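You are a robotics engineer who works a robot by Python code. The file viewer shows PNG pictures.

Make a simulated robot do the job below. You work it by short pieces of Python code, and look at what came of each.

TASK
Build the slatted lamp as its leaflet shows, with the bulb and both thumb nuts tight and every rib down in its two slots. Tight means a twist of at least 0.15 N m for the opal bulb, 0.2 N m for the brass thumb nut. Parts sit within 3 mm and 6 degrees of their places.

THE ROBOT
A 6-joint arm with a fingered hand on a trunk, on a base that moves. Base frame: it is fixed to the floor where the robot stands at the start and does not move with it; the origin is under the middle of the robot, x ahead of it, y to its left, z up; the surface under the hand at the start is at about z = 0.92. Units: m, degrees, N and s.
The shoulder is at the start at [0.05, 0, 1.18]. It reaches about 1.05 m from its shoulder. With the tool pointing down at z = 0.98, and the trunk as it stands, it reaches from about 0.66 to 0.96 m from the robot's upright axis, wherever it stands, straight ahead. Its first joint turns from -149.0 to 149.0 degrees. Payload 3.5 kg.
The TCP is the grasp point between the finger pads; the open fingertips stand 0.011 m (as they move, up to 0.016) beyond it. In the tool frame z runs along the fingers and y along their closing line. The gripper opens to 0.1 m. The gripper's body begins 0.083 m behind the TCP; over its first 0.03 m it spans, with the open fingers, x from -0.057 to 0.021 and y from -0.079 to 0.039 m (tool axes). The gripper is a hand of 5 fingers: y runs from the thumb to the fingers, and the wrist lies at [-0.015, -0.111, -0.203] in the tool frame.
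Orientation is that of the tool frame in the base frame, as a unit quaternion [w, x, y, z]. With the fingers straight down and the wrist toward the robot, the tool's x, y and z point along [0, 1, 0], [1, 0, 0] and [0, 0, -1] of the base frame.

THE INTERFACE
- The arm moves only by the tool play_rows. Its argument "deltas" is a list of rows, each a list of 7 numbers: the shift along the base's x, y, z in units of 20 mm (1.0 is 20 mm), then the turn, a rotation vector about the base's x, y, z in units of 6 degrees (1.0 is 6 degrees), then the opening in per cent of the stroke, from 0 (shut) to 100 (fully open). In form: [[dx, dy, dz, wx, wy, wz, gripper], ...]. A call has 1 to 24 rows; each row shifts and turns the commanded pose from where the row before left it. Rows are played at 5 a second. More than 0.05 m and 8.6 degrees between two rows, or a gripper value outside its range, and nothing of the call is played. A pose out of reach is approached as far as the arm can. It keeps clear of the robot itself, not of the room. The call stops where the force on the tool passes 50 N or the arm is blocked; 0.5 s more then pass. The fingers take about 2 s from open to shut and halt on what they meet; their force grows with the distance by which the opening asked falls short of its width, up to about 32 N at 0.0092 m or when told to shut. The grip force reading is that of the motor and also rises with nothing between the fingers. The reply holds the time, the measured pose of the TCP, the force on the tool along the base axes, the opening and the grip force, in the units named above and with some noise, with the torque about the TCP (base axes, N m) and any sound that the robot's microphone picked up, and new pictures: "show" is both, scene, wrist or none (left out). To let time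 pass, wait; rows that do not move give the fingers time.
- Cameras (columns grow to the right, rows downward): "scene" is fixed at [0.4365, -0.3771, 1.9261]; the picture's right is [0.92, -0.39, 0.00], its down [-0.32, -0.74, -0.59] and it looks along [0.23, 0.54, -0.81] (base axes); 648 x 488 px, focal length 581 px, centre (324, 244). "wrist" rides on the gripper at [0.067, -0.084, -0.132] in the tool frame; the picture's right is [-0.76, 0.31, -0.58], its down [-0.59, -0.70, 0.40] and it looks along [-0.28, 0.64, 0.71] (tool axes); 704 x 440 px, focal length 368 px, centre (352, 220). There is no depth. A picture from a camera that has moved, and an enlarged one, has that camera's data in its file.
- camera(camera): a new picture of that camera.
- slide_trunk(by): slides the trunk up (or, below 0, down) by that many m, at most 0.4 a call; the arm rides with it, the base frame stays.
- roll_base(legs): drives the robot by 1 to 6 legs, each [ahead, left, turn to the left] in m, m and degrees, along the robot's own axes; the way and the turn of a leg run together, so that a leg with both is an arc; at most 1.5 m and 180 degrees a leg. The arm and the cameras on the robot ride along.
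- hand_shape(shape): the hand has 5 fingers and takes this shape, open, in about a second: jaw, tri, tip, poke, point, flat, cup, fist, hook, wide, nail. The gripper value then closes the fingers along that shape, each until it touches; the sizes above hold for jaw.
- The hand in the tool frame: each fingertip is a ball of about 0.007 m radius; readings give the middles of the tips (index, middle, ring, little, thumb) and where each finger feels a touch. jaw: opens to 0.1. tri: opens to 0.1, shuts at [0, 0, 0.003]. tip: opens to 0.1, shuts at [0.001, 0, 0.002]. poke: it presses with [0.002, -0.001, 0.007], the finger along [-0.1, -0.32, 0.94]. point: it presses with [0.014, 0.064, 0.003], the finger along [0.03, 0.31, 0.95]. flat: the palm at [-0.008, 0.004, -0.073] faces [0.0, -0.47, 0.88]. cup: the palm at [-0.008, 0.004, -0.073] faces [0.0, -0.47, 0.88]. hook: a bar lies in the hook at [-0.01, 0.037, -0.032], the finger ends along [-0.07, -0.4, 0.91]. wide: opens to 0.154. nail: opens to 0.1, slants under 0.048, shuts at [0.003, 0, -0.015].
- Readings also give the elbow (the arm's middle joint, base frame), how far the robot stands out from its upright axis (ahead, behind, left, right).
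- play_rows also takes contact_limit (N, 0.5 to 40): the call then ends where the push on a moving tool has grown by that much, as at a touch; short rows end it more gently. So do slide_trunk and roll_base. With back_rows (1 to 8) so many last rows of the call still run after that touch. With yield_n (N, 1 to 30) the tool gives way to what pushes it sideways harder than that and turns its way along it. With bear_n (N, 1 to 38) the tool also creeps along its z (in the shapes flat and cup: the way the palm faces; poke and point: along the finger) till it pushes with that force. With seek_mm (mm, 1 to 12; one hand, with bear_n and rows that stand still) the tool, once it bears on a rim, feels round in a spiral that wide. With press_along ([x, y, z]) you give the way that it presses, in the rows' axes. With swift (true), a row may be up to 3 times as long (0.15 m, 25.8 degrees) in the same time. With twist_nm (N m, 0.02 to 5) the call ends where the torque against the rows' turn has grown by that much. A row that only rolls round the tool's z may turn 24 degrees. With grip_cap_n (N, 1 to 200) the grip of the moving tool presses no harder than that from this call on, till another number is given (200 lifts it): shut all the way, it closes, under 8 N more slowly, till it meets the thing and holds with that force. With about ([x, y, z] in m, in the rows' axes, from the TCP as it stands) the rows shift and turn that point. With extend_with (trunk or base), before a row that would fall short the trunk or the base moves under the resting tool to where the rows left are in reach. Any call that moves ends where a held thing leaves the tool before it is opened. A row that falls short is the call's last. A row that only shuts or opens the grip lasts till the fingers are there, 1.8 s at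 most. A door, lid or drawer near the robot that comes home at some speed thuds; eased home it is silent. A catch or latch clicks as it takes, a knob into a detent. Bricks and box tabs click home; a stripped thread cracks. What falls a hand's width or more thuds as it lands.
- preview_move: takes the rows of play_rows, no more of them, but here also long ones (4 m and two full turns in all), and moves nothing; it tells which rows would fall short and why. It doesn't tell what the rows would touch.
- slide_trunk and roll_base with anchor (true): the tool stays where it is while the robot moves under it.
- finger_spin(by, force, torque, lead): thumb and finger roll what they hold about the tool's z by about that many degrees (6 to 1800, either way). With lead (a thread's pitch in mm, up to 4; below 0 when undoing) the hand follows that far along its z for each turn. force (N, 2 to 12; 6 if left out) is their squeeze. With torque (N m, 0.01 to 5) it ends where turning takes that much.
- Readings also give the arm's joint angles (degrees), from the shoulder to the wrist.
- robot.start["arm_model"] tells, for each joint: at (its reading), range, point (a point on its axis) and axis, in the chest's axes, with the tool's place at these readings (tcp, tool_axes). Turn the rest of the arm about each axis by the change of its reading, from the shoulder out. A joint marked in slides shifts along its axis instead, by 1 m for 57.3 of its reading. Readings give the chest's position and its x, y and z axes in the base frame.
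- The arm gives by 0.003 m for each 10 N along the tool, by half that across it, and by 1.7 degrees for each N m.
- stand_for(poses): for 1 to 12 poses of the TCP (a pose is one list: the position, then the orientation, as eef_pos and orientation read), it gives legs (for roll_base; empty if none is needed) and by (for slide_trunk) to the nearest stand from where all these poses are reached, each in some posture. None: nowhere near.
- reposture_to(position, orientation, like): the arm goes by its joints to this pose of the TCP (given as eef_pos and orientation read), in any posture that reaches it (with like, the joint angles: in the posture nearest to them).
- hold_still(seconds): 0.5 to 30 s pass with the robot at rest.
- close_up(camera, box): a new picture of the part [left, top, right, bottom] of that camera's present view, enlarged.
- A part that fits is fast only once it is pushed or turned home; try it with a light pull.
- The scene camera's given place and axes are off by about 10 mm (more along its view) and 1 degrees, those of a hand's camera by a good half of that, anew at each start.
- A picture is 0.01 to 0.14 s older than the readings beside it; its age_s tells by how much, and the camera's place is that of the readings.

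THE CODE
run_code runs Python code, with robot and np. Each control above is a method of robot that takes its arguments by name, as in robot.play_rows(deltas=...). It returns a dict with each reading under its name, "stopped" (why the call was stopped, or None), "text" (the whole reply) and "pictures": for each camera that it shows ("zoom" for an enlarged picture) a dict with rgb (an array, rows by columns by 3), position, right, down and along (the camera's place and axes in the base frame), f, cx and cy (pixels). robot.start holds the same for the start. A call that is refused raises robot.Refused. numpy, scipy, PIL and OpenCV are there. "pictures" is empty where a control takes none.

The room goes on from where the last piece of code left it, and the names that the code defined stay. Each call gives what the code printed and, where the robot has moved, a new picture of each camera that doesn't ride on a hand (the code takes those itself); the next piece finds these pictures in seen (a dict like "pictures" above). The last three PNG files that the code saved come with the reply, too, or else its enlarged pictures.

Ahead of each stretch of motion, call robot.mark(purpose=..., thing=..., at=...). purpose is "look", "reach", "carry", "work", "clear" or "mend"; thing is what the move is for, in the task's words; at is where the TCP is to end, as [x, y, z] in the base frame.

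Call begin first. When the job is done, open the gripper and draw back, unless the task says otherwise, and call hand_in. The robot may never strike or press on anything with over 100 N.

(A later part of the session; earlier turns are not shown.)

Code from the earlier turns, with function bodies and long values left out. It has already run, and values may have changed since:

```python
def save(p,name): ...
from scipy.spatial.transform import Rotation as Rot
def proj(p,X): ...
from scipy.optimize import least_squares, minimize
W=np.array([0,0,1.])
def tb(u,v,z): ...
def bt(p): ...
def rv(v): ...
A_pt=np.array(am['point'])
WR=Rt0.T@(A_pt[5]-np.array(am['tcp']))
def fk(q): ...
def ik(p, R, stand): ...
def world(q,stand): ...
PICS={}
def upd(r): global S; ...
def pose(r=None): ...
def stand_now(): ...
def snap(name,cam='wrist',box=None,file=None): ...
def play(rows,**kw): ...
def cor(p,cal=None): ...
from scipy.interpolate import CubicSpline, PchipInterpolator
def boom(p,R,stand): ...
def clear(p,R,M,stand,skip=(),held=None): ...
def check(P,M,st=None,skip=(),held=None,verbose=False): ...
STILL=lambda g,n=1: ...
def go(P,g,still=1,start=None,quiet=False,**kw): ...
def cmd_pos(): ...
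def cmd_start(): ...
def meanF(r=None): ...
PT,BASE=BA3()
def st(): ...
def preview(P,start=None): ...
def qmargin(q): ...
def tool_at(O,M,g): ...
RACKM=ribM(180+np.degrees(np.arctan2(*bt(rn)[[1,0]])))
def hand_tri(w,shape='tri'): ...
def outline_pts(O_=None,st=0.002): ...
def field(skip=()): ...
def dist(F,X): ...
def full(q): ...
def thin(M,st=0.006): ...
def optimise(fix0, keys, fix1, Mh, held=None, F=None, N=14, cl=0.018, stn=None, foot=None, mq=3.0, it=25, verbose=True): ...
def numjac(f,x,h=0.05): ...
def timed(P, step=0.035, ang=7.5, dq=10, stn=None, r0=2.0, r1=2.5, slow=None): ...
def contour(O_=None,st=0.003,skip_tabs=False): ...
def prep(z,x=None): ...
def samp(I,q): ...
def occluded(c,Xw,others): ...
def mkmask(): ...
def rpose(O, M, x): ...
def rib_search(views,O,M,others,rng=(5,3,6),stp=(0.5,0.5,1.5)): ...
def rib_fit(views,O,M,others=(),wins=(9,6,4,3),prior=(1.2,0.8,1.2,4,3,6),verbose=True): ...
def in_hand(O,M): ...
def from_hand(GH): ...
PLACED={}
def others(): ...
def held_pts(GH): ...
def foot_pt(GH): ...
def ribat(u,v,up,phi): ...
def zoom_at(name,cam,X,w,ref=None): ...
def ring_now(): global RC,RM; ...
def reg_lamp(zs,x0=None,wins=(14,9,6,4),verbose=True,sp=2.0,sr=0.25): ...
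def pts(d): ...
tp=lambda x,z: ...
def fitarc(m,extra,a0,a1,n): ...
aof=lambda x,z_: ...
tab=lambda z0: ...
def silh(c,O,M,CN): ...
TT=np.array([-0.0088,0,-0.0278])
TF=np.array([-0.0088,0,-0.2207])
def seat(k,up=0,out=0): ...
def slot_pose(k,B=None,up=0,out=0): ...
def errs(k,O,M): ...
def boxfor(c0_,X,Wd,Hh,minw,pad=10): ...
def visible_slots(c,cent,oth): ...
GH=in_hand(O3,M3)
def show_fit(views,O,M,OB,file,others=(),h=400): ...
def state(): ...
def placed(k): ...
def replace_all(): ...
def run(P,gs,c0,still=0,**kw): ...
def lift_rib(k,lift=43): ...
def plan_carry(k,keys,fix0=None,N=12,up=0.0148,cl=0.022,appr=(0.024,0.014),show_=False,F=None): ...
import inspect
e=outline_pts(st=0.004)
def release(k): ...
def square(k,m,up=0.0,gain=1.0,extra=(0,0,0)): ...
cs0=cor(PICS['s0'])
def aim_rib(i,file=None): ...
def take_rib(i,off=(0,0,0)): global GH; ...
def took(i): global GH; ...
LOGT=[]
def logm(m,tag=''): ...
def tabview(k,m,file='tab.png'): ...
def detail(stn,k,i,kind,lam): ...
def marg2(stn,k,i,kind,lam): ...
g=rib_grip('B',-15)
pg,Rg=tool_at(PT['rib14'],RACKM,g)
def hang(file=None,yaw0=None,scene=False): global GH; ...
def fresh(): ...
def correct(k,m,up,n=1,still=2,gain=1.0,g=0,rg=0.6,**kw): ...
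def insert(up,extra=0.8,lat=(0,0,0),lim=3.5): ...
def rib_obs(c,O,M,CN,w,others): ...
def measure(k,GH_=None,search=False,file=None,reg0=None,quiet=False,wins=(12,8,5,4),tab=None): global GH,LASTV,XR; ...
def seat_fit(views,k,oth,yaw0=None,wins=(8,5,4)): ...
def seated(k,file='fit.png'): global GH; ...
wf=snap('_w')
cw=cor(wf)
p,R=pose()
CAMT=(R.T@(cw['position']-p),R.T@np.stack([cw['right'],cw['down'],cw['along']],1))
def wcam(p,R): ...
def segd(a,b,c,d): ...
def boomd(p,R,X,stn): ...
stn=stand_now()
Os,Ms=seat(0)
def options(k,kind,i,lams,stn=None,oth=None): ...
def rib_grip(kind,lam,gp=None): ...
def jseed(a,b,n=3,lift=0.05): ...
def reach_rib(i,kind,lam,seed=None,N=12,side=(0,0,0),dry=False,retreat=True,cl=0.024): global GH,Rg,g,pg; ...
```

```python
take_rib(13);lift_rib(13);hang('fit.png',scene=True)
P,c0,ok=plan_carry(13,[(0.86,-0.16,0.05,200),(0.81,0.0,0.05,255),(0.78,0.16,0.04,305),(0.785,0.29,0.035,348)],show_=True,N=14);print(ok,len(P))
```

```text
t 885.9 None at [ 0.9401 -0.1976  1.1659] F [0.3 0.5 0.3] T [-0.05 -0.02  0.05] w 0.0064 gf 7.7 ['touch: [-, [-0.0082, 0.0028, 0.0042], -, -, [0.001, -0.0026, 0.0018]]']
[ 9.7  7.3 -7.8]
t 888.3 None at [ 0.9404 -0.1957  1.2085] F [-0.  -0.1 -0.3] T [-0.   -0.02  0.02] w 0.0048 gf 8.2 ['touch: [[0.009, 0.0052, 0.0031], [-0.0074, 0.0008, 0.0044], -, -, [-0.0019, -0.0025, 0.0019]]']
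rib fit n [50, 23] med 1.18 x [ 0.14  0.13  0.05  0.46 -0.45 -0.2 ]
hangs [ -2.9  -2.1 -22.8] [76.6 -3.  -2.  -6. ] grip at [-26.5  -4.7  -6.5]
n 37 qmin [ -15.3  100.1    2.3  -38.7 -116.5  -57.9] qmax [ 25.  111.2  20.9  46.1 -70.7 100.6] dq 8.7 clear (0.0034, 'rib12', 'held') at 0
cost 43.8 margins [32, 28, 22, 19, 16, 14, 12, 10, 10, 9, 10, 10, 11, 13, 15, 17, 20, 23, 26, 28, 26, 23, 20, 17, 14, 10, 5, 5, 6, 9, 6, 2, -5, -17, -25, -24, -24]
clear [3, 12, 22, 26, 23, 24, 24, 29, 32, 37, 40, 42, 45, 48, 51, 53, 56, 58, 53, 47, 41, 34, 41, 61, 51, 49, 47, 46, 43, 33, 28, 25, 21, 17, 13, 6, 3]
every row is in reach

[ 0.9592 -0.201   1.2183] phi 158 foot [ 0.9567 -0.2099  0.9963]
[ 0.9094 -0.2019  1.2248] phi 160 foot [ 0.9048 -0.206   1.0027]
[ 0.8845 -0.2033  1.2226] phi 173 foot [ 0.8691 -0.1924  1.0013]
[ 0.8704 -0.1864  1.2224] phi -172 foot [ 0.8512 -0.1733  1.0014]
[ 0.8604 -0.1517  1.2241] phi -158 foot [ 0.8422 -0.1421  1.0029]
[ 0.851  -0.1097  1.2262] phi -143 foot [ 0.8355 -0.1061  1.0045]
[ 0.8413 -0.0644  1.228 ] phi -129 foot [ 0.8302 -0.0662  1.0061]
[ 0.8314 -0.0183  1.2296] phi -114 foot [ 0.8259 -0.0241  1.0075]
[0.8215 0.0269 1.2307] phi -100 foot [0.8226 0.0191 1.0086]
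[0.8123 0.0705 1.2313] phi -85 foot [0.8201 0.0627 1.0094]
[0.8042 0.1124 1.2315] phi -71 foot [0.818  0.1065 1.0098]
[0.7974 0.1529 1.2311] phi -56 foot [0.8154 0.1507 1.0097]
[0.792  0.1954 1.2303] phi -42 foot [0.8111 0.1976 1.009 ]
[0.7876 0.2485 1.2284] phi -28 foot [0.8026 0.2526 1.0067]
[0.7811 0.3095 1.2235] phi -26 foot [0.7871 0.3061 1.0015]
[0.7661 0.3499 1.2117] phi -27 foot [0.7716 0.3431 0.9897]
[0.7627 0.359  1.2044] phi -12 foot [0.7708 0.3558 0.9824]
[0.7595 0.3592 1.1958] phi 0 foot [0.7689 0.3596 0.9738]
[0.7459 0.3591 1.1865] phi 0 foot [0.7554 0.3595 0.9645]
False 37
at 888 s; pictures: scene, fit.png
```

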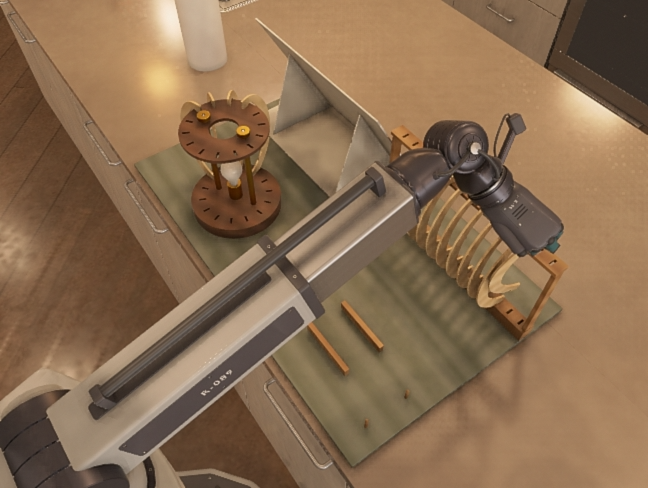

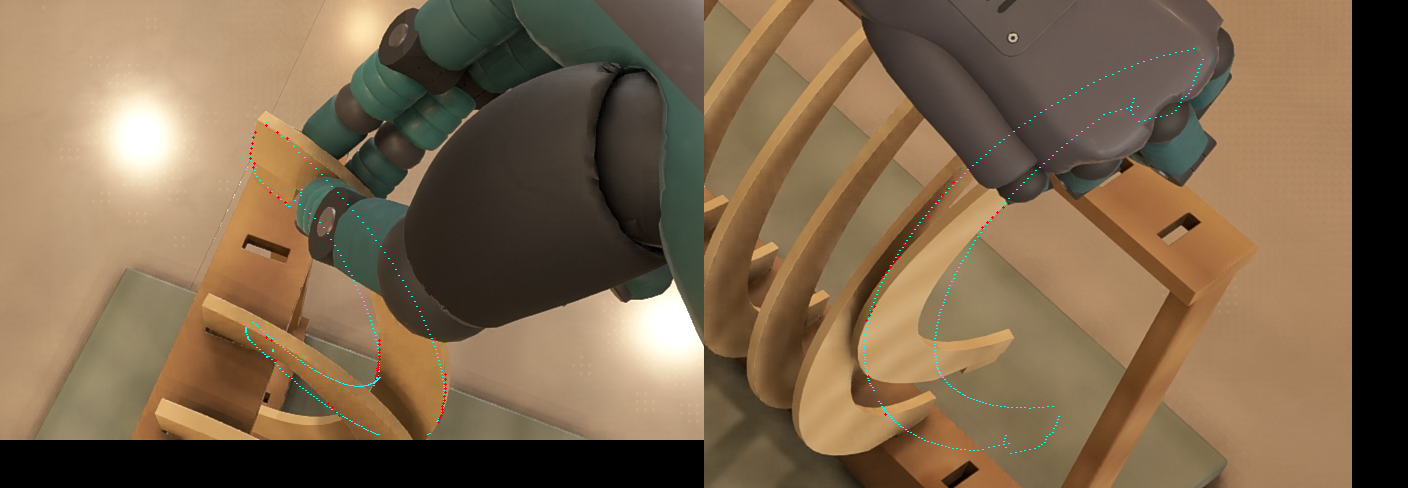

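```python
def hang(file=None,scene=True,GH0=None,angs=None):
    global GH
    O,M=from_hand(GH if GH0 is None else GH0);p,R=pose();ft=np.array(S['fingertips']);a0=np.degrees(np.arctan2(ft[0,1]-ft[1,1],0.0165))
    piv=p+R@np.array([0,0,0.003]);rot=lambda a:(piv+rv(R[:,2]*a)@(O-piv),rv(R[:,2]*a)@M)
    O1,M1=rot(a0);cw=cor(snap('_w'));e=outline_pts(st=0.004);Xr=O1+np.c_[e[:,0],0*e[:,0],e[:,1]]@M1.T
    vs=[prep(snap('_w1',box=boxfor(cw,Xr,704,440,200,35)))]
    if scene: vs.append(prep(snap('_s1',cam='scene',box=boxfor(cor(PICS['s0']),Xr,648,488,96,12))))
    c=[rib_search(vs,*rot(a),others(),rng=(2.5,2,0))+(a,) for a in (a0+np.arange(-7,7.1,1.75) if angs is None else angs)];(O1,M1),b,a=max(c,key=lambda c:c[1][0])
    O2,M2,OB=rib_fit(vs,O1,M1,others(),prior=(1.0,0.5,0.5,4,3,6));GH=in_hand(O2,M2);print('tips angle',round(a0,1),'best',round(a,1),'hangs',np.degrees(Rot.from_matrix(RACKM.T@M2).as_rotvec()).round(1),np.round(b,1),'grip at',(GH[0]*1000).round(1))
    if file: show_fit(vs,O2,M2,OB,file)
print(np.array(S['fingertips'])[[0,1,4]]*1000)
hang('fit.png',GH0=g)
O,M=from_hand(GH);X=O+np.c_[e[:,0],0*e[:,0],e[:,1]]@M.T;Y=(X-PT['rib12'])@RACKM;print('lateral gap to rib12 plane',(abs(Y[:,1]).min()*1000).round(1),(Y[:,1].min()*1000).round(1),(Y[:,1].max()*1000).round(1))
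```

```text
[[ 7.9 11.4  3. ]
 [-8.4  6.5  4.5]
 [ 0.4 -6.9  1.9]]
rib fit n [68, 122] med 0.42 x [ 0.72 -0.83  1.53 -0.24 -1.41 -1.94]
tips angle 16.5 best 13.0 hangs [  7.1  -3.4 -13.2] [61.1  1.  -2.   0. ] grip at [-27.4   0.6  -7.4]
lateral gap to rib12 plane 0.1 -35.7 0.5
at 888 s; pictures: fit.png
```

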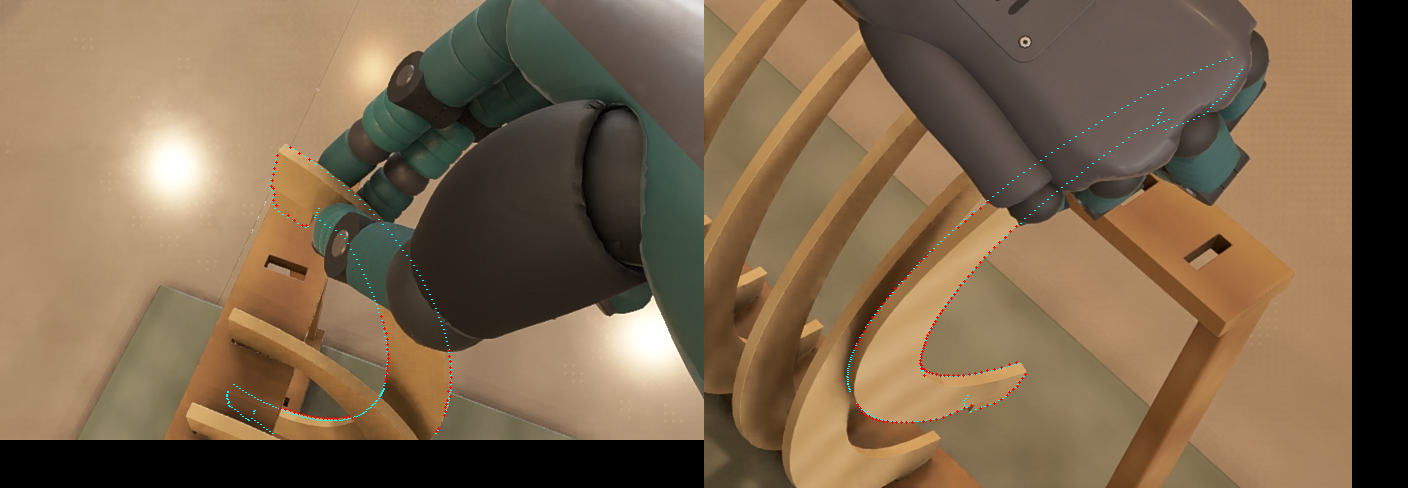

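```python
def opt_held(k,GH_,stn=None):
    stn=stn or stand_now();oth=list(PLACED.values());O,M=seat(k,0.012);p,R=tool_at(O,M,GH_);c=wcam(p,R);Xf=O+M@TF
    qs=[ik(*tool_at(*seat(k,up,out),GH_),stn)[0] for up,out in ((0,0),(0.024,0.014))];cl=clear(*tool_at(*seat(k),GH_),hand_tri(0.014),stn,(),None)
    print(k,'marg',[round(qmargin(q),1) for q in qs],qs[0].round(0),'wrist foot',proj(c,Xf).round(0),'hid' if occluded(c,Xf[None],oth)[0] else 'VIS','scene',np.round(boomd(p,R,Xf,stn),3),cl)
for k in (13,12,11): opt_held(k,GH)
print(((GH[0]+np.array(S['fingertips'])[[0,1,4]]@GH[1].T)*1000).round(1))
```

```text
13 marg [np.float64(-13.9), np.float64(-14.3)] [ -12.   98.    0.   18.   51. -106.  -57.] wrist foot [292. 420.] VIS scene [0.015 0.216] (0.0016, 'ring', 'f12')
12 marg [np.float64(22.5), np.float64(21.4)] [ -8. 100.   0.  12.  50. -90. -42.] wrist foot [292. 420.] VIS scene [0.008 0.191] (0.0017, 'ring', 'f12')
11 marg [np.float64(24.3), np.float64(26.4)] [ -7. 101.   0.   6.  43. -74. -24.] wrist foot [292. 420.] VIS scene [0.017 0.159] (0.0018, 'ring', 'f12')
[[-16.6  -8.3  -5.1]
 [-31.   -7.8 -14.3]
 [-27.8   7.4  -9.7]]
at 888 s; pictures: none, as the robot has not moved
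```

```python
robot.mark(purpose='carry',thing='rib',at=list(map(float,tool_at(*seat(12),GH)[0])))
c0=cmd_start();p,R=c0
P=[(p+tb(-0.006,-0.005,0.001),R),(p+tb(-0.02,-0.010,0.004),R),(p+tb(-0.04,-0.012,0.007),R),(p+tb(-0.055,-0.012,0.009),R)]
go(P,0,still=2,start=c0,grip_cap_n=12);st();print(np.array(S['fingertips'])[[0,1,4]]*1000)
hang('fit.png',GH0=g)
for k in (13,12,11): opt_held(k,GH)
```

```text
t 889.7 stop None at [ 0.8862 -0.2094  1.2176] err mm [ 0.7 -1.6 -0.5] deg [0. 0. 0.] F [ 0.5 -0.7 -0.7] w 0.0034 gf 12.0
t 889.7 None at [ 0.8862 -0.2094  1.2176] F [-0.6  0.2  0.2] T [ 0.02 -0.01  0.01] w 0.0034 gf 12.0 ['touch: [[0.0096, 0.0049, 0.0021], [-0.0079, 0.0008, 0.0036], -, -, [-0.0003, -0.003, 0.003]]']
[[ 7.7 10.   2.8]
 [-8.4  4.9  4.2]
 [ 0.4 -6.9  1.9]]
rib fit n [84, 105] med 0.61 x [-0.64 -0.83  2.4   0.37 -2.11 -0.63]
tips angle 17.2 best 13.7 hangs [  8.9  -4.3 -12.5] [69.4  2.  -2.   0. ] grip at [-26.1   0.8  -8.2]
13 marg [np.float64(-13.3), np.float64(-13.7)] [ -12.   98.    0.   17.   52. -105.  -58.] wrist foot [286. 426.] VIS scene [0.013 0.213] (-0.0001, 'ring', 't2')
12 marg [np.float64(23.3), np.float64(22.2)] [ -8.  99.   0.  12.  51. -88. -44.] wrist foot [286. 426.] VIS scene [0.006 0.187] (-0.0001, 'ring', 't2')
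11 marg [np.float64(22.4), np.float64(24.4)] [ -8. 101.   0.   6.  43. -71. -25.] wrist foot [286. 426.] VIS scene [0.018 0.152] (0.0001, 'ring', 't2')
at 890 s; pictures: scene, fit.png
```

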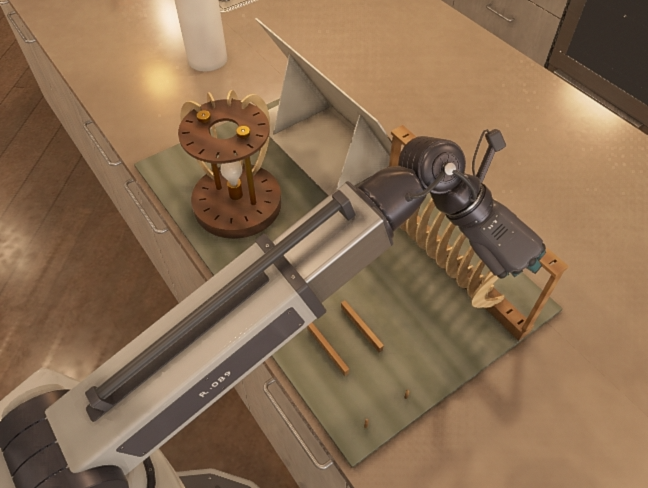

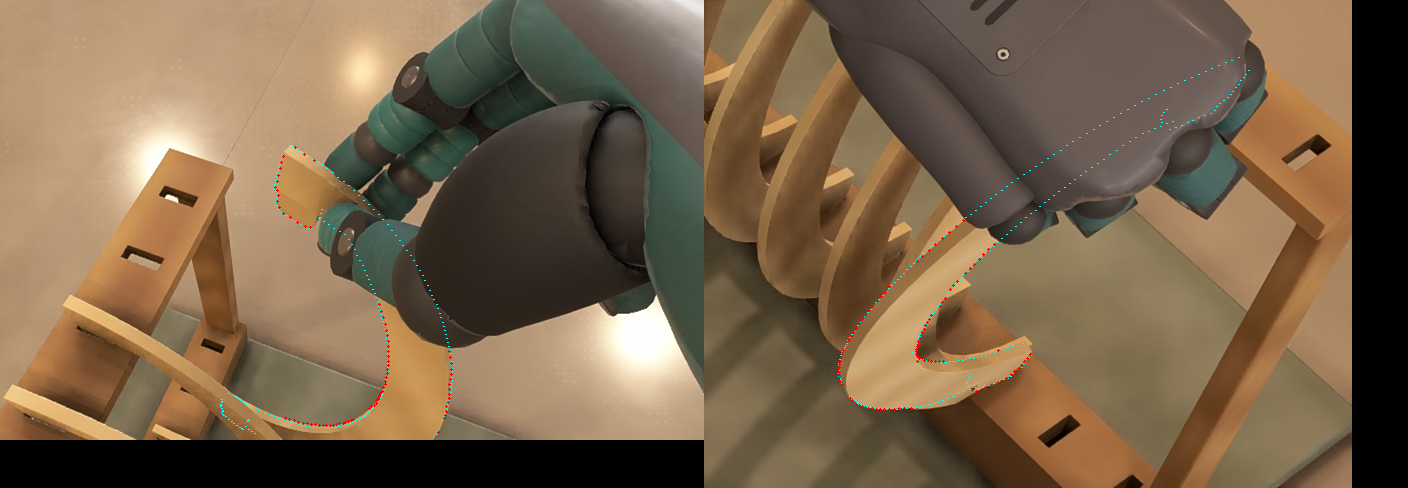

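```python
robot.mark(purpose='carry',thing='rib',at=list(map(float,tool_at(*seat(11),GH)[0])))
c0=cmd_start()
P,c0,ok=plan_carry(11,[(0.85,-0.15,0.05,200),(0.80,0.0,0.05,250),(0.77,0.16,0.04,290)],fix0=[c0],show_=True,N=14,up=0.016,appr=(0.026,0.016));print(ok,len(P))
```

```text
n 25 qmin [ -7.6 102.7   2.7 -46.6 -79.  -24.4] qmax [ 14.5 112.2   6.2  42.8 -70.5  97.2] dq 7.0 clear (0.005, 'ring', 'held') at 24
cost 10.1 margins [23, 22, 20, 18, 17, 15, 14, 12, 11, 11, 11, 11, 11, 12, 13, 14, 16, 17, 19, 21, 23, 24, 25, 24, 23]
clear [8, 19, 32, 39, 38, 33, 28, 31, 40, 48, 56, 63, 70, 77, 77, 64, 47, 43, 50, 67, 54, 26, 14, 7, 5]
every row is in reach

[ 0.9098 -0.2137  1.2272] phi 169 foot [ 0.9182 -0.1842  1.0072]
[ 0.9062 -0.1996  1.2269] phi 177 foot [ 0.8976 -0.2064  1.005 ]
[ 0.8991 -0.1728  1.2237] phi -173 foot [ 0.8738 -0.2163  1.0073]
[ 0.8873 -0.1301  1.2193] phi -161 foot [ 0.8507 -0.1989  1.0113]
[ 0.8716 -0.075   1.2167] phi -147 foot [ 0.8315 -0.1543  1.013 ]
[ 0.8541 -0.017   1.2161] phi -132 foot [ 0.816  -0.0981  1.0128]
[0.8357 0.0402 1.217 ] phi -116 foot [ 0.8036 -0.0369  1.0111]
[0.8167 0.0953 1.2184] phi -101 foot [0.7924 0.0261 1.0087]
[0.7971 0.1483 1.2197] phi -87 foot [0.7814 0.0909 1.0056]
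[0.7766 0.1999 1.2194] phi -73 foot [0.7701 0.1588 1.0011]
[0.754  0.2526 1.2143] phi -60 foot [0.7556 0.2319 0.993 ]
[0.7313 0.2966 1.1976] phi -51 foot [0.7376 0.29   0.9756]
[0.7219 0.3083 1.1879] phi -51 foot [0.7281 0.3016 0.9659]
True 25
at 890 s; pictures: scene
```

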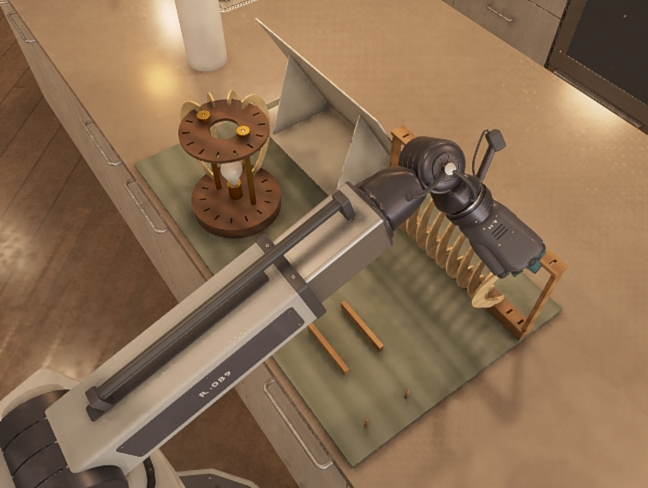

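```python
def optimise(fix0,keys,fix1,Mh,held=None,F=None,N=14,cl=0.018,stn=None,foot=None,mq=3.0,it=25,verbose=True,upv=None):
    stn=stn or stand_now();sel=[0,1,3,4,5,6];Q0=np.array([ik(*P_,stn)[0][sel] for P_ in fix0]);Q1=np.array([ik(*P_,stn)[0][sel] for P_ in fix1])
    K=[fix0[-1]]+list(keys)+[fix1[0]];Qk=np.array([ik(*P_,stn)[0][sel] for P_ in K])
    T=np.r_[0,np.cumsum([np.linalg.norm(b[0]-a[0])/0.04+abs(qb-qa)[3:].max()/12 for a,b,qa,qb in zip(K,K[1:],Qk,Qk[1:])])]
    x0=PchipInterpolator(T,Qk)(np.linspace(0,T[-1],N+2)[1:-1]);H=thin(Mh);H=H if held is None else np.r_[H,np.c_[held,np.zeros(len(held))]]
    upv=(GH[1][2] if held is not None else np.zeros(3));foot=np.zeros(3) if foot is None else foot;cache={}
    def feat(q):
        k=q.tobytes()
        if k not in cache:
            p,R=world(full(q),stn);B=boom(p,R,stn)[-14:];d=np.r_[dist(F,p+H[:,:3]@R.T)-H[:,3],dist(F,B[:,:3])-B[:,3]]
            pen=np.maximum(0,cl-d);cache[k]=(np.r_[p/0.03,(p+R@foot)/0.05,q[3:]/12],np.sqrt((pen**2).sum()+1e-12)/0.002,d.min(),max(0,mq-qmargin(full(q)))*1.5,(R@upv)[:2]/0.22)
        return cache[k]
    n0,n1=len(Q0),len(Q1)
    def f(x):
        Q=np.r_[Q0,x.reshape(-1,6),Q1];Fe=[feat(q) for q in Q];Y=np.array([a[0] for a in Fe]);Qm=(Q[n0-1:-n1]+Q[n0:len(Q)-n1+1])/2;Fm=[feat(q) for q in Qm]
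        mid=np.array([a[1] for a in Fm]);mid[[0,-1]]*=0.3
        return np.r_[np.diff(Y,axis=0).ravel()*0.6,np.diff(Y,2,axis=0).ravel()*1.5,[a[1] for a in Fe[n0:-n1]],mid,[a[3] for a in Fe[n0:-n1]],[a[3] for a in Fm],np.ravel([a[4] for a in Fe[n0:-n1]])]
    s=least_squares(f,x0.ravel(),max_nfev=it,x_scale=np.tile([2,2,1.5,5,5,5],N),diff_step=None,jac=lambda x:numjac(f,x))
    Q=np.r_[Q0,s.x.reshape(-1,6),Q1]
    if verbose: print('opt cost',round(s.cost,1),'clear mm',[int(feat(q)[2]*1000) for q in Q])
    return [world(full(q),stn) for q in Q],Q,s.cost
P,c0,ok=plan_carry(11,[(0.85,-0.15,0.05,200),(0.80,0.0,0.05,250),(0.77,0.16,0.04,290)],fix0=[c0,(c0[0]+tb(-0.015,0,0),c0[1])],show_=True,N=14,up=0.016,appr=(0.026,0.016));print(ok,len(P))
if ok:
    go(P,0,still=2,start=c0);print(S['joint angles'],np.array(S['fingertips'])[[0,1,4],1]*1000)
    m=measure(11,search=dict(rng=(3,3,4.5)),file='fit.png');logm(m,'arrive')
```

```text
n 25 qmin [ -7.6 102.7   0.7 -39.2 -79.5 -24.4] qmax [ 18.5 111.4   6.2  42.8 -63.4  98.4] dq 8.1 clear (0.005, 'ring', 'held') at 24
cost 12.6 margins [21, 18, 14, 10, 7, 5, 4, 3, 3, 3, 3, 3, 3, 3, 3, 4, 6, 8, 11, 15, 19, 23, 25, 24, 23]
clear [5, 17, 36, 36, 33, 29, 33, 38, 43, 47, 52, 57, 62, 69, 69, 53, 46, 51, 63, 64, 44, 23, 14, 7, 5]
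every row is in reach

[ 0.9025 -0.2155  1.2271] phi 168 foot [ 0.9138 -0.1811  1.0079]
[ 0.8817 -0.2179  1.2274] phi 176 foot [ 0.8814 -0.2083  1.0055]
[ 0.8676 -0.2005  1.2273] phi -169 foot [ 0.8575 -0.2007  1.0053]
[ 0.8586 -0.1637  1.2273] phi -155 foot [ 0.8416 -0.1673  1.0058]
[ 0.8519 -0.113   1.2271] phi -141 foot [ 0.8308 -0.1191  1.006 ]
[ 0.8426 -0.0525  1.2268] phi -126 foot [ 0.8226 -0.0613  1.0056]
[0.8276 0.0114 1.226 ] phi -112 foot [0.8139 0.0008 1.0045]
[0.8083 0.0734 1.2245] phi -99 foot [0.8036 0.063  1.0026]
[0.7883 0.1339 1.2222] phi -87 foot [0.7903 0.1247 1.0002]
[0.7691 0.1933 1.2187] phi -74 foot [0.7746 0.1853 0.9967]
[0.7501 0.251  1.2121] phi -60 foot [0.7564 0.2441 0.9901]
[0.7312 0.2969 1.1975] phi -51 foot [0.7375 0.2902 0.9755]
[0.7219 0.3083 1.1879] phi -51 foot [0.7281 0.3016 0.9659]
True 25
t 896.4 stop None at [0.7357 0.2864 1.1775] err mm [-1.9 -1.1 -2.2] deg [ 0.01 -0.03 -0.28] F [ 0.3 -0.5 -0.3] w 0.0 gf 12.5
[-7.6, 102.6, 0.0, 5.7, 42.2, -72.2, -23.7] [ 7.5  4.9 -7.8]
reg n [(21, 26), (20, 0), (90, 0)] shift [ 0.77 -0.4   0.53] rot [ 0.01 -0.    0.07] med 0.59
search [96.8 -0.5 -1.   1.5]
rib fit n [119, 62, 18, 0] med 0.41 x [ 1.99  0.07 -1.57 -0.38  1.37  1.28]
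grip at [-28.    1.1  -6.7]
top (in,side,up) [ 1.   2.  12.3] foot [-0.2 -1.2 12.4] yaw 2.6
at 896 s; pictures: scene, fit.png
```

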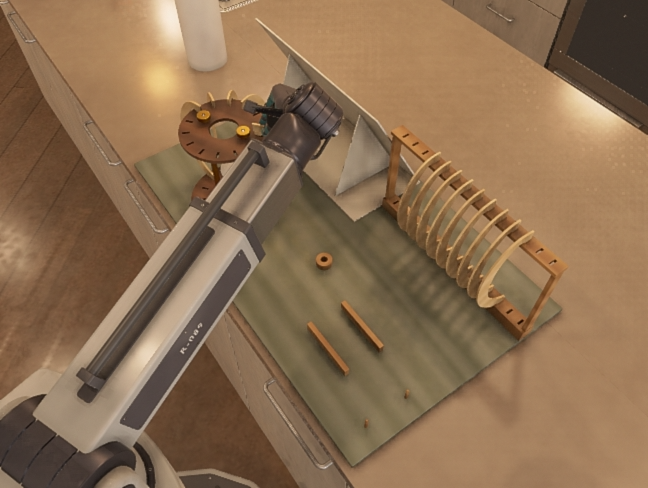

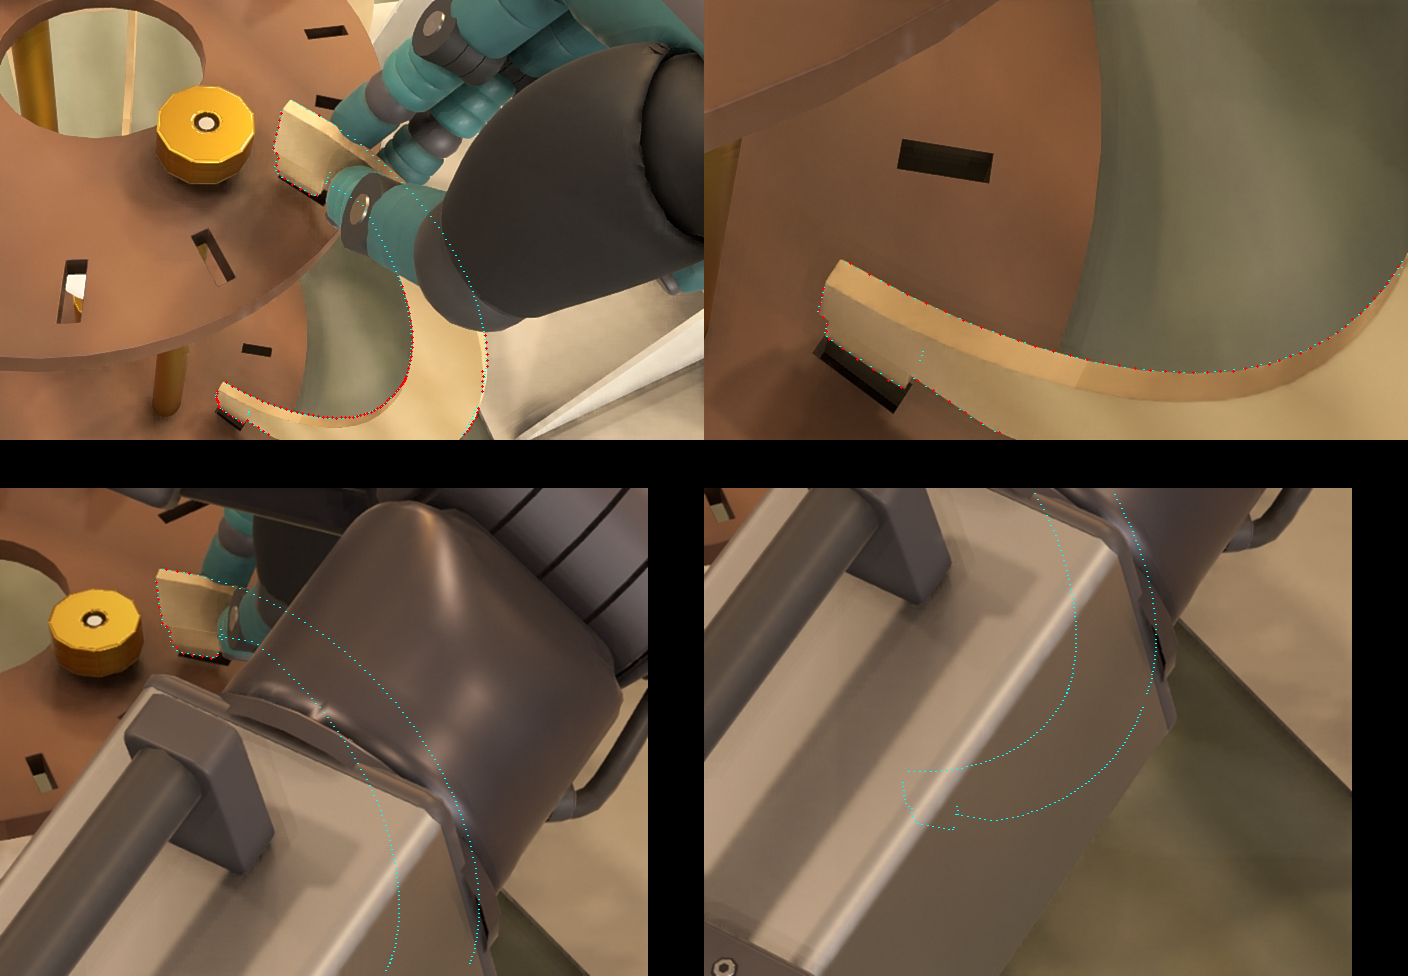

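```python
correct(11,m,0.0113)
m=measure(11,wins=(8,5,4),quiet=True);logm(m,'c1');tabview(11,m);print(np.array(S['fingertips'])[[0,1,4],1]*1000,(bt(LOGT[-1]['p']-LOGT[-1]['cmd'])*1000).round(1))
```

```text
moved [ 0.9 -0.5 -1.7] [-0.29  0.98 -2.56]  gf 11.6 t 897.2
top (in,side,up) [-0.4  0.4 11.5] foot [ 0.4 -0.5 11.5] yaw 2.8
[ 7.5  4.9 -7.8] [-0.2 -0.5 -0.7]
at 897 s; pictures: scene, tab.png
```

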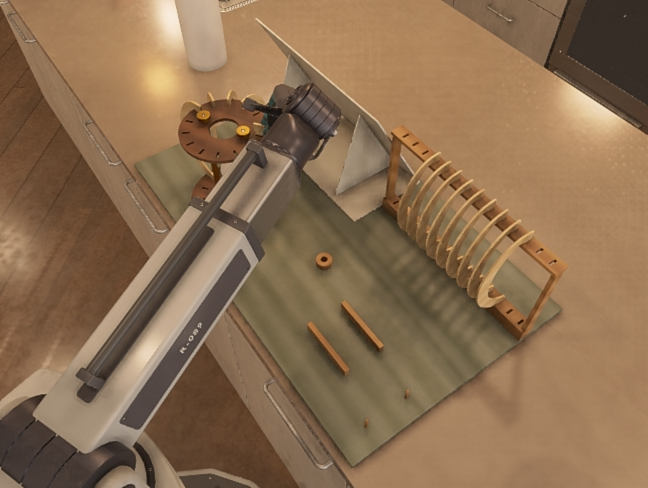

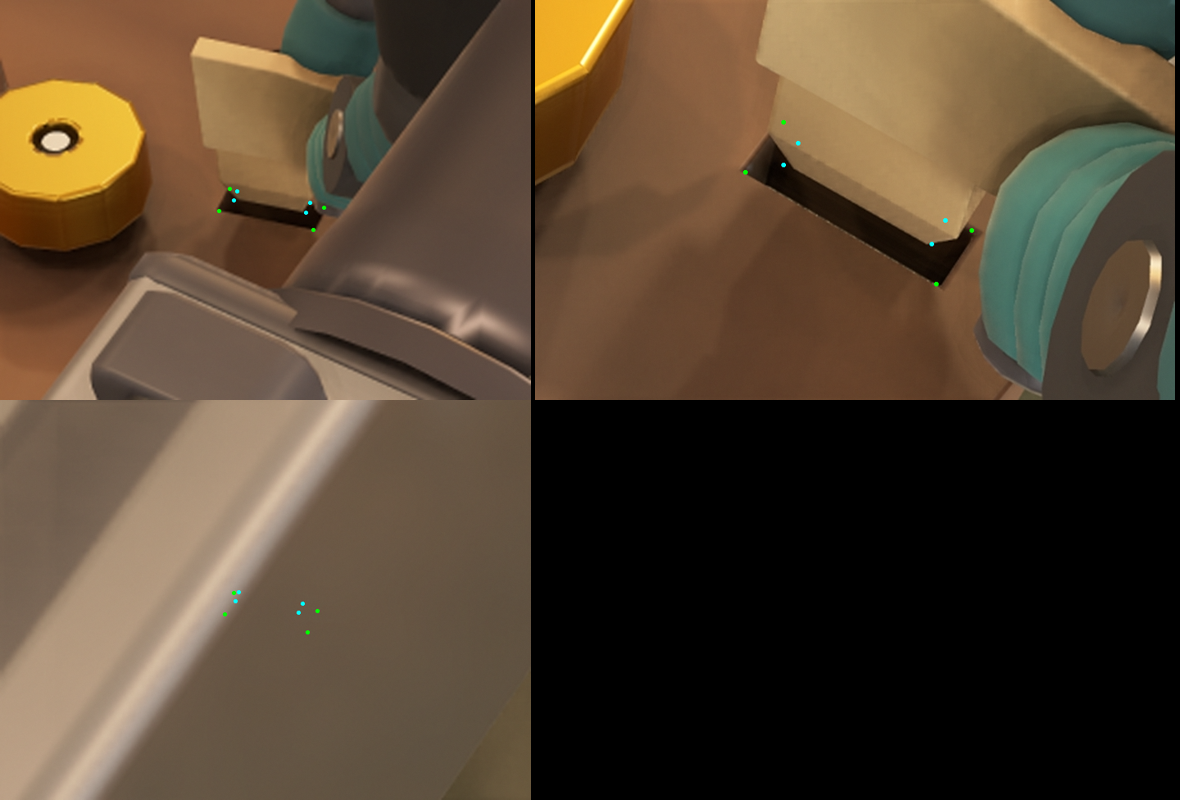

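```python
def insert(k,m,extra=0.6,lim=3.5,lg=0.7,yg=1.0,up=None):
    O,M=m[:2];Os,Ms=seat(k);res=(pose()[0]-cmd_pos())*1000;up=m[2][2] if up is None else up;D=up+extra-res[2];n=int(np.ceil(D/2.2))
    rows=np.zeros((n,7));rows[:,2]=-D/n/20;e=(m[2]+m[3])/2;lat=-(Ms@np.r_[e[:2],0])*lg+0.5*res;rows[0,:2]=lat[:2]/20
    a=-m[4]*yg if abs(m[4])>0.8 else 0;ax=O+M@TT;d=(rv([0,0,a])-np.eye(3))@(m[5]-ax);rows[:2,:2]+=d[:2]/2/0.02;rows[:2,5]=a/2/6
    robot.mark(purpose='work',thing='rib',at=list(map(float,tool_at(Os,Ms,GH)[0])));z0=pose()[0][2]
    r=play(rows.tolist()+STILL(0,2),contact_limit=lim);print('insert',round(D,1),'went',round((z0-pose()[0][2])*1000,1),(r['stopped'] or 'full way')[:18],'F',meanF().round(1),'gf',r['grip_force'],'t',r['time'],[l for l in r['text'].split('\n') if l.startswith('sound')]);return r
r=insert(11,m)
x=seated(11)
```

```text
insert 12.8 went 1.0 stopped in row 3:  F [-0.3 -0.3  1.4] gf 11.6 t 898.4 []
seat k=11: yaw 0.2 up 9.8 in 0.3 side -0.2 inliers 95/159
tips in rib frame [[-19.0, -4.2, -3.1], [-33.0, -4.6, -12.1], [-27.4, 10.1, -8.5]]
at 898 s; pictures: scene, fit.png
```

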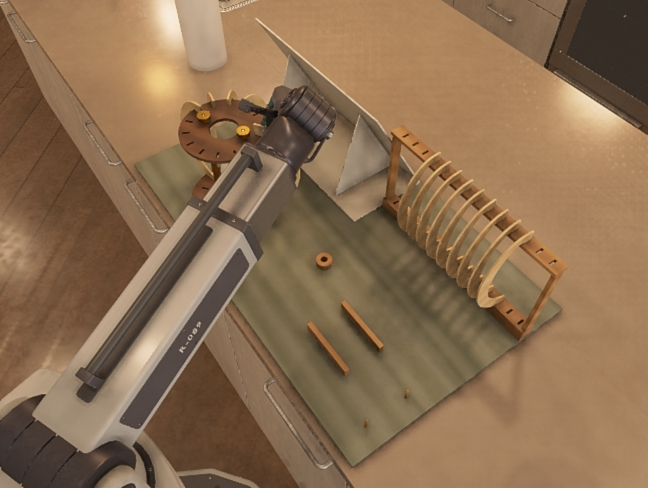

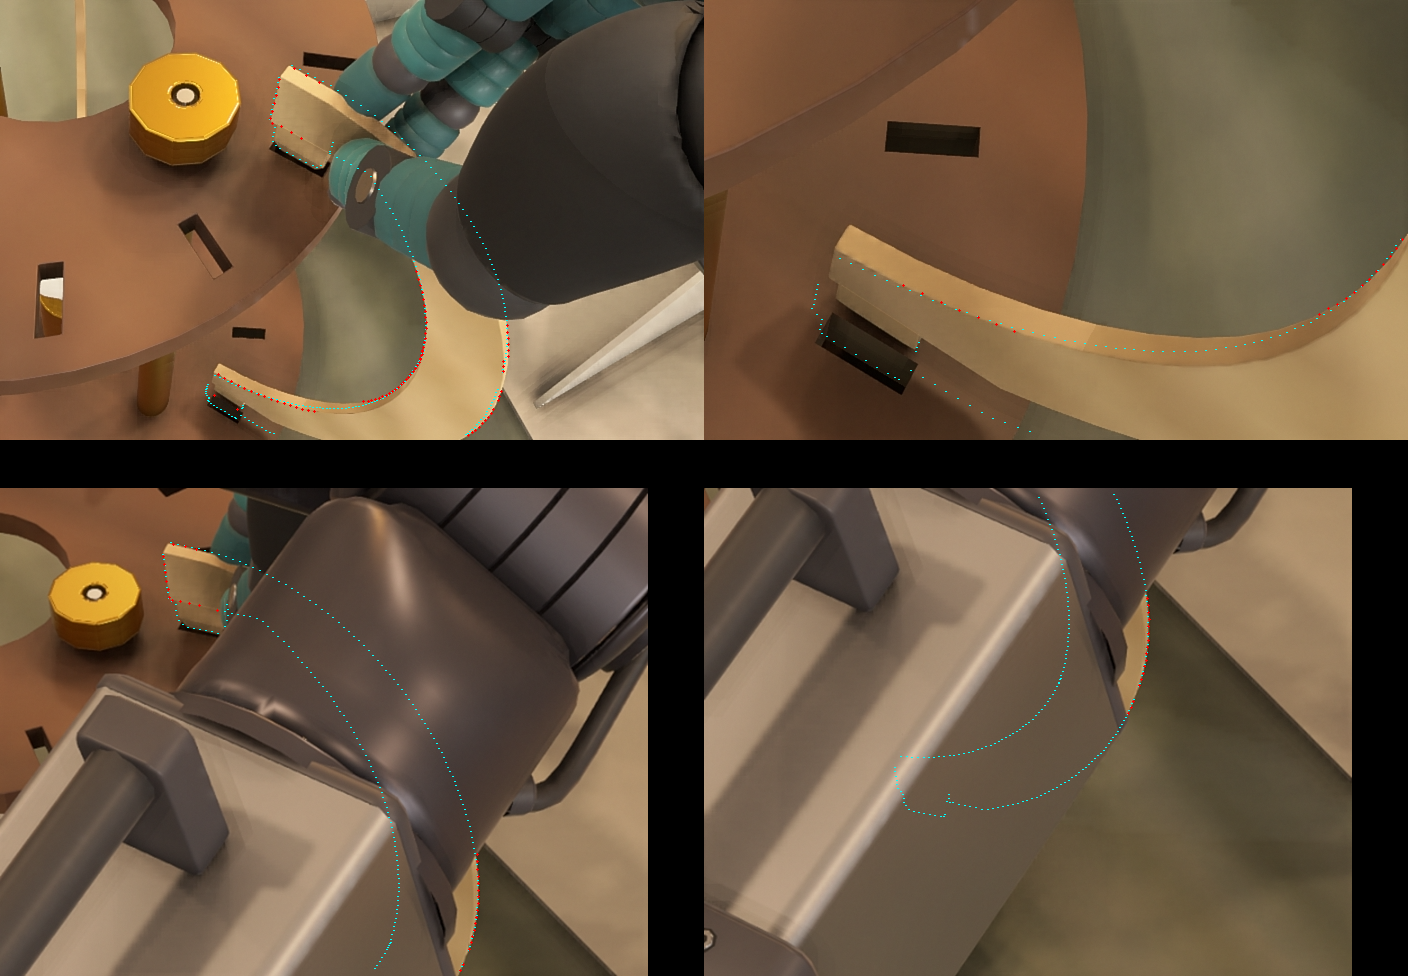

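```python
robot.mark(purpose='mend',thing='rib',at=list(map(float,tool_at(*seat(11,0.012),GH)[0])))
m=measure(11,search=dict(rng=(3,2,4.5)),quiet=True);print(np.array(S['fingertips'])[[0,1,4],1]*1000)
r=play([[0,0,0.14,0,0,0,0]]+STILL(0,4));print(np.array(S['fingertips'])[[0,1,4],1]*1000,meanF())
m=measure(11,search=dict(rng=(3,2,4.5)),file='fit.png')
```

```text
search [134.9  -1.    0.   -1.5]
top (in,side,up) [-0.2  0.5 10.4] foot [ 0.7 -4.9 10.5] yaw -1.6
[ 7.5  4.9 -8.3]
[ 7.5  4.9 -8.3] [ 0.0264 -0.0671 -0.01  ]
reg n [(0, 18), (25, 0), (103, 0)] shift [0.35 0.4  0.79] rot [-0.02 -0.08  0.21] med 0.58
search [136.6   0.    0.5   0. ]
rib fit n [128, 69, 32, 17] med 0.39 x [-1.88  0.29  0.35 -0.13 -0.74 -0.04]
grip at [-25.7  -0.2  -6.2]
top (in,side,up) [-0.3  0.3 12.4] foot [ 1.  -5.3 12.5] yaw -1.5
at 900 s; pictures: scene, fit.png
```

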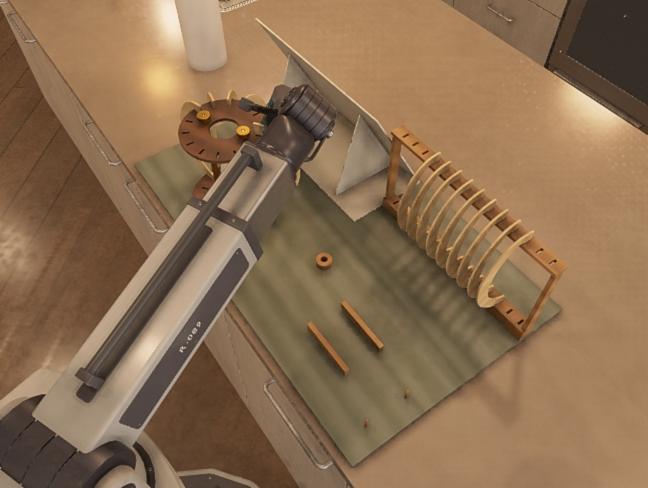

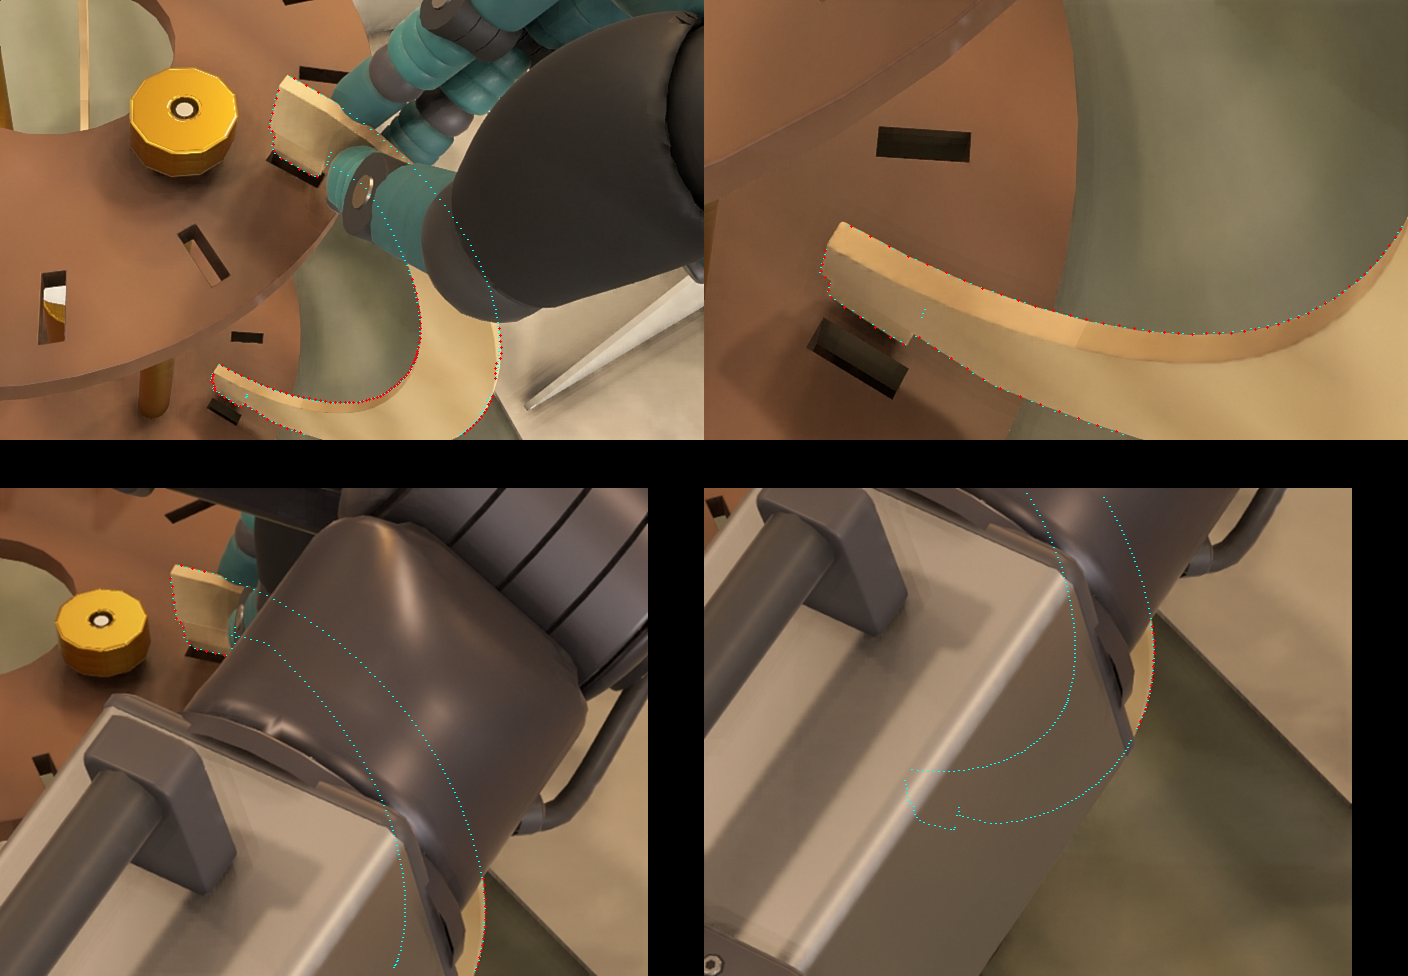

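```python
correct(11,m,0.0113)
m=measure(11,search=dict(rng=(1.5,1,3)),file='fit.png');logm(m,'c2');print(np.array(S['fingertips'])[[0,1,4],1]*1000,(bt(LOGT[-1]['p']-LOGT[-1]['cmd'])*1000).round(1))
```

```text
moved [ 0.4  1.6 -1.2] [-1.38  1.03  1.52]  gf 12.2 t 900.2
reg n [(0, 18), (25, 0), (103, 10)] shift [1.08 1.16 0.16] rot [-0.   -0.04  0.05] med 0.6
search [127.2   0.   -0.5   0. ]
rib fit n [128, 80, 23, 17] med 0.48 x [ 1.41  0.97 -0.23 -0.23  0.57 -0.01]
grip at [-27.1  -1.2  -6. ]
top (in,side,up) [-0.  -0.8 11.4] foot [ 0.6 -1.2 11.4] yaw -0.3
[ 7.5  4.9 -8.3] [ 1.1 -0.5  0.3]
at 900 s; pictures: scene, fit.png
```

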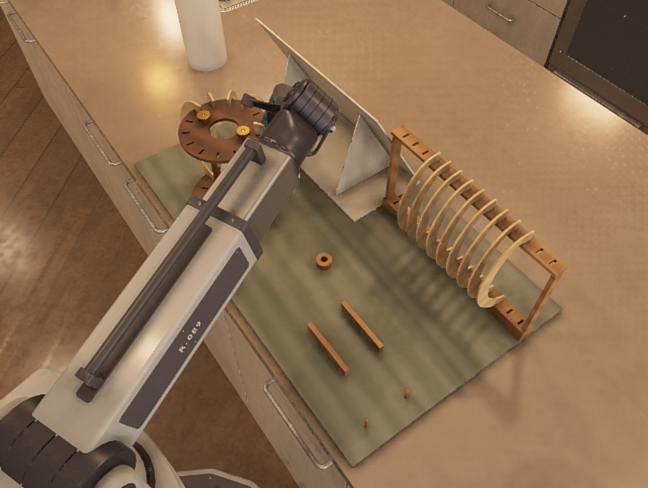

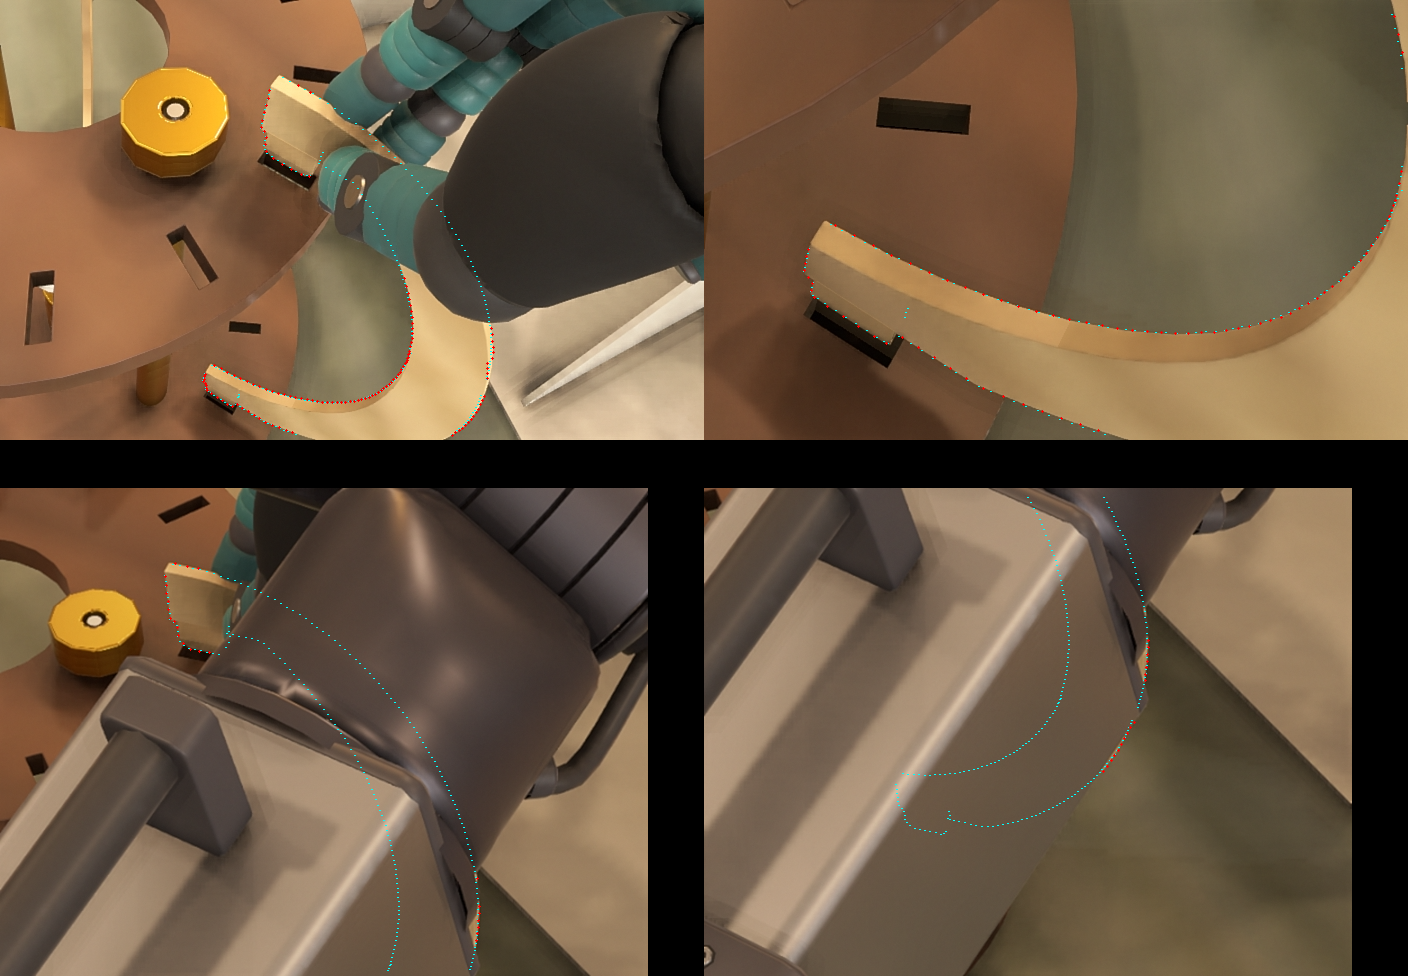

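```python
r=insert(11,m,lg=0.9)
gh=GH;x=seated(11)
```

```text
insert 11.7 went 11.6 full way F [-0.9  1.   2.4] gf 11.9 t 902.0 []
seat k=11: yaw -0.5 up -0.6 in -0.1 side -0.7 inliers 174/230
tips in rib frame [[-17.8, -8.6, -4.1], [-33.0, -7.3, -13.3], [-27.6, 6.6, -8.7]]
at 902 s; pictures: scene, fit.png
```

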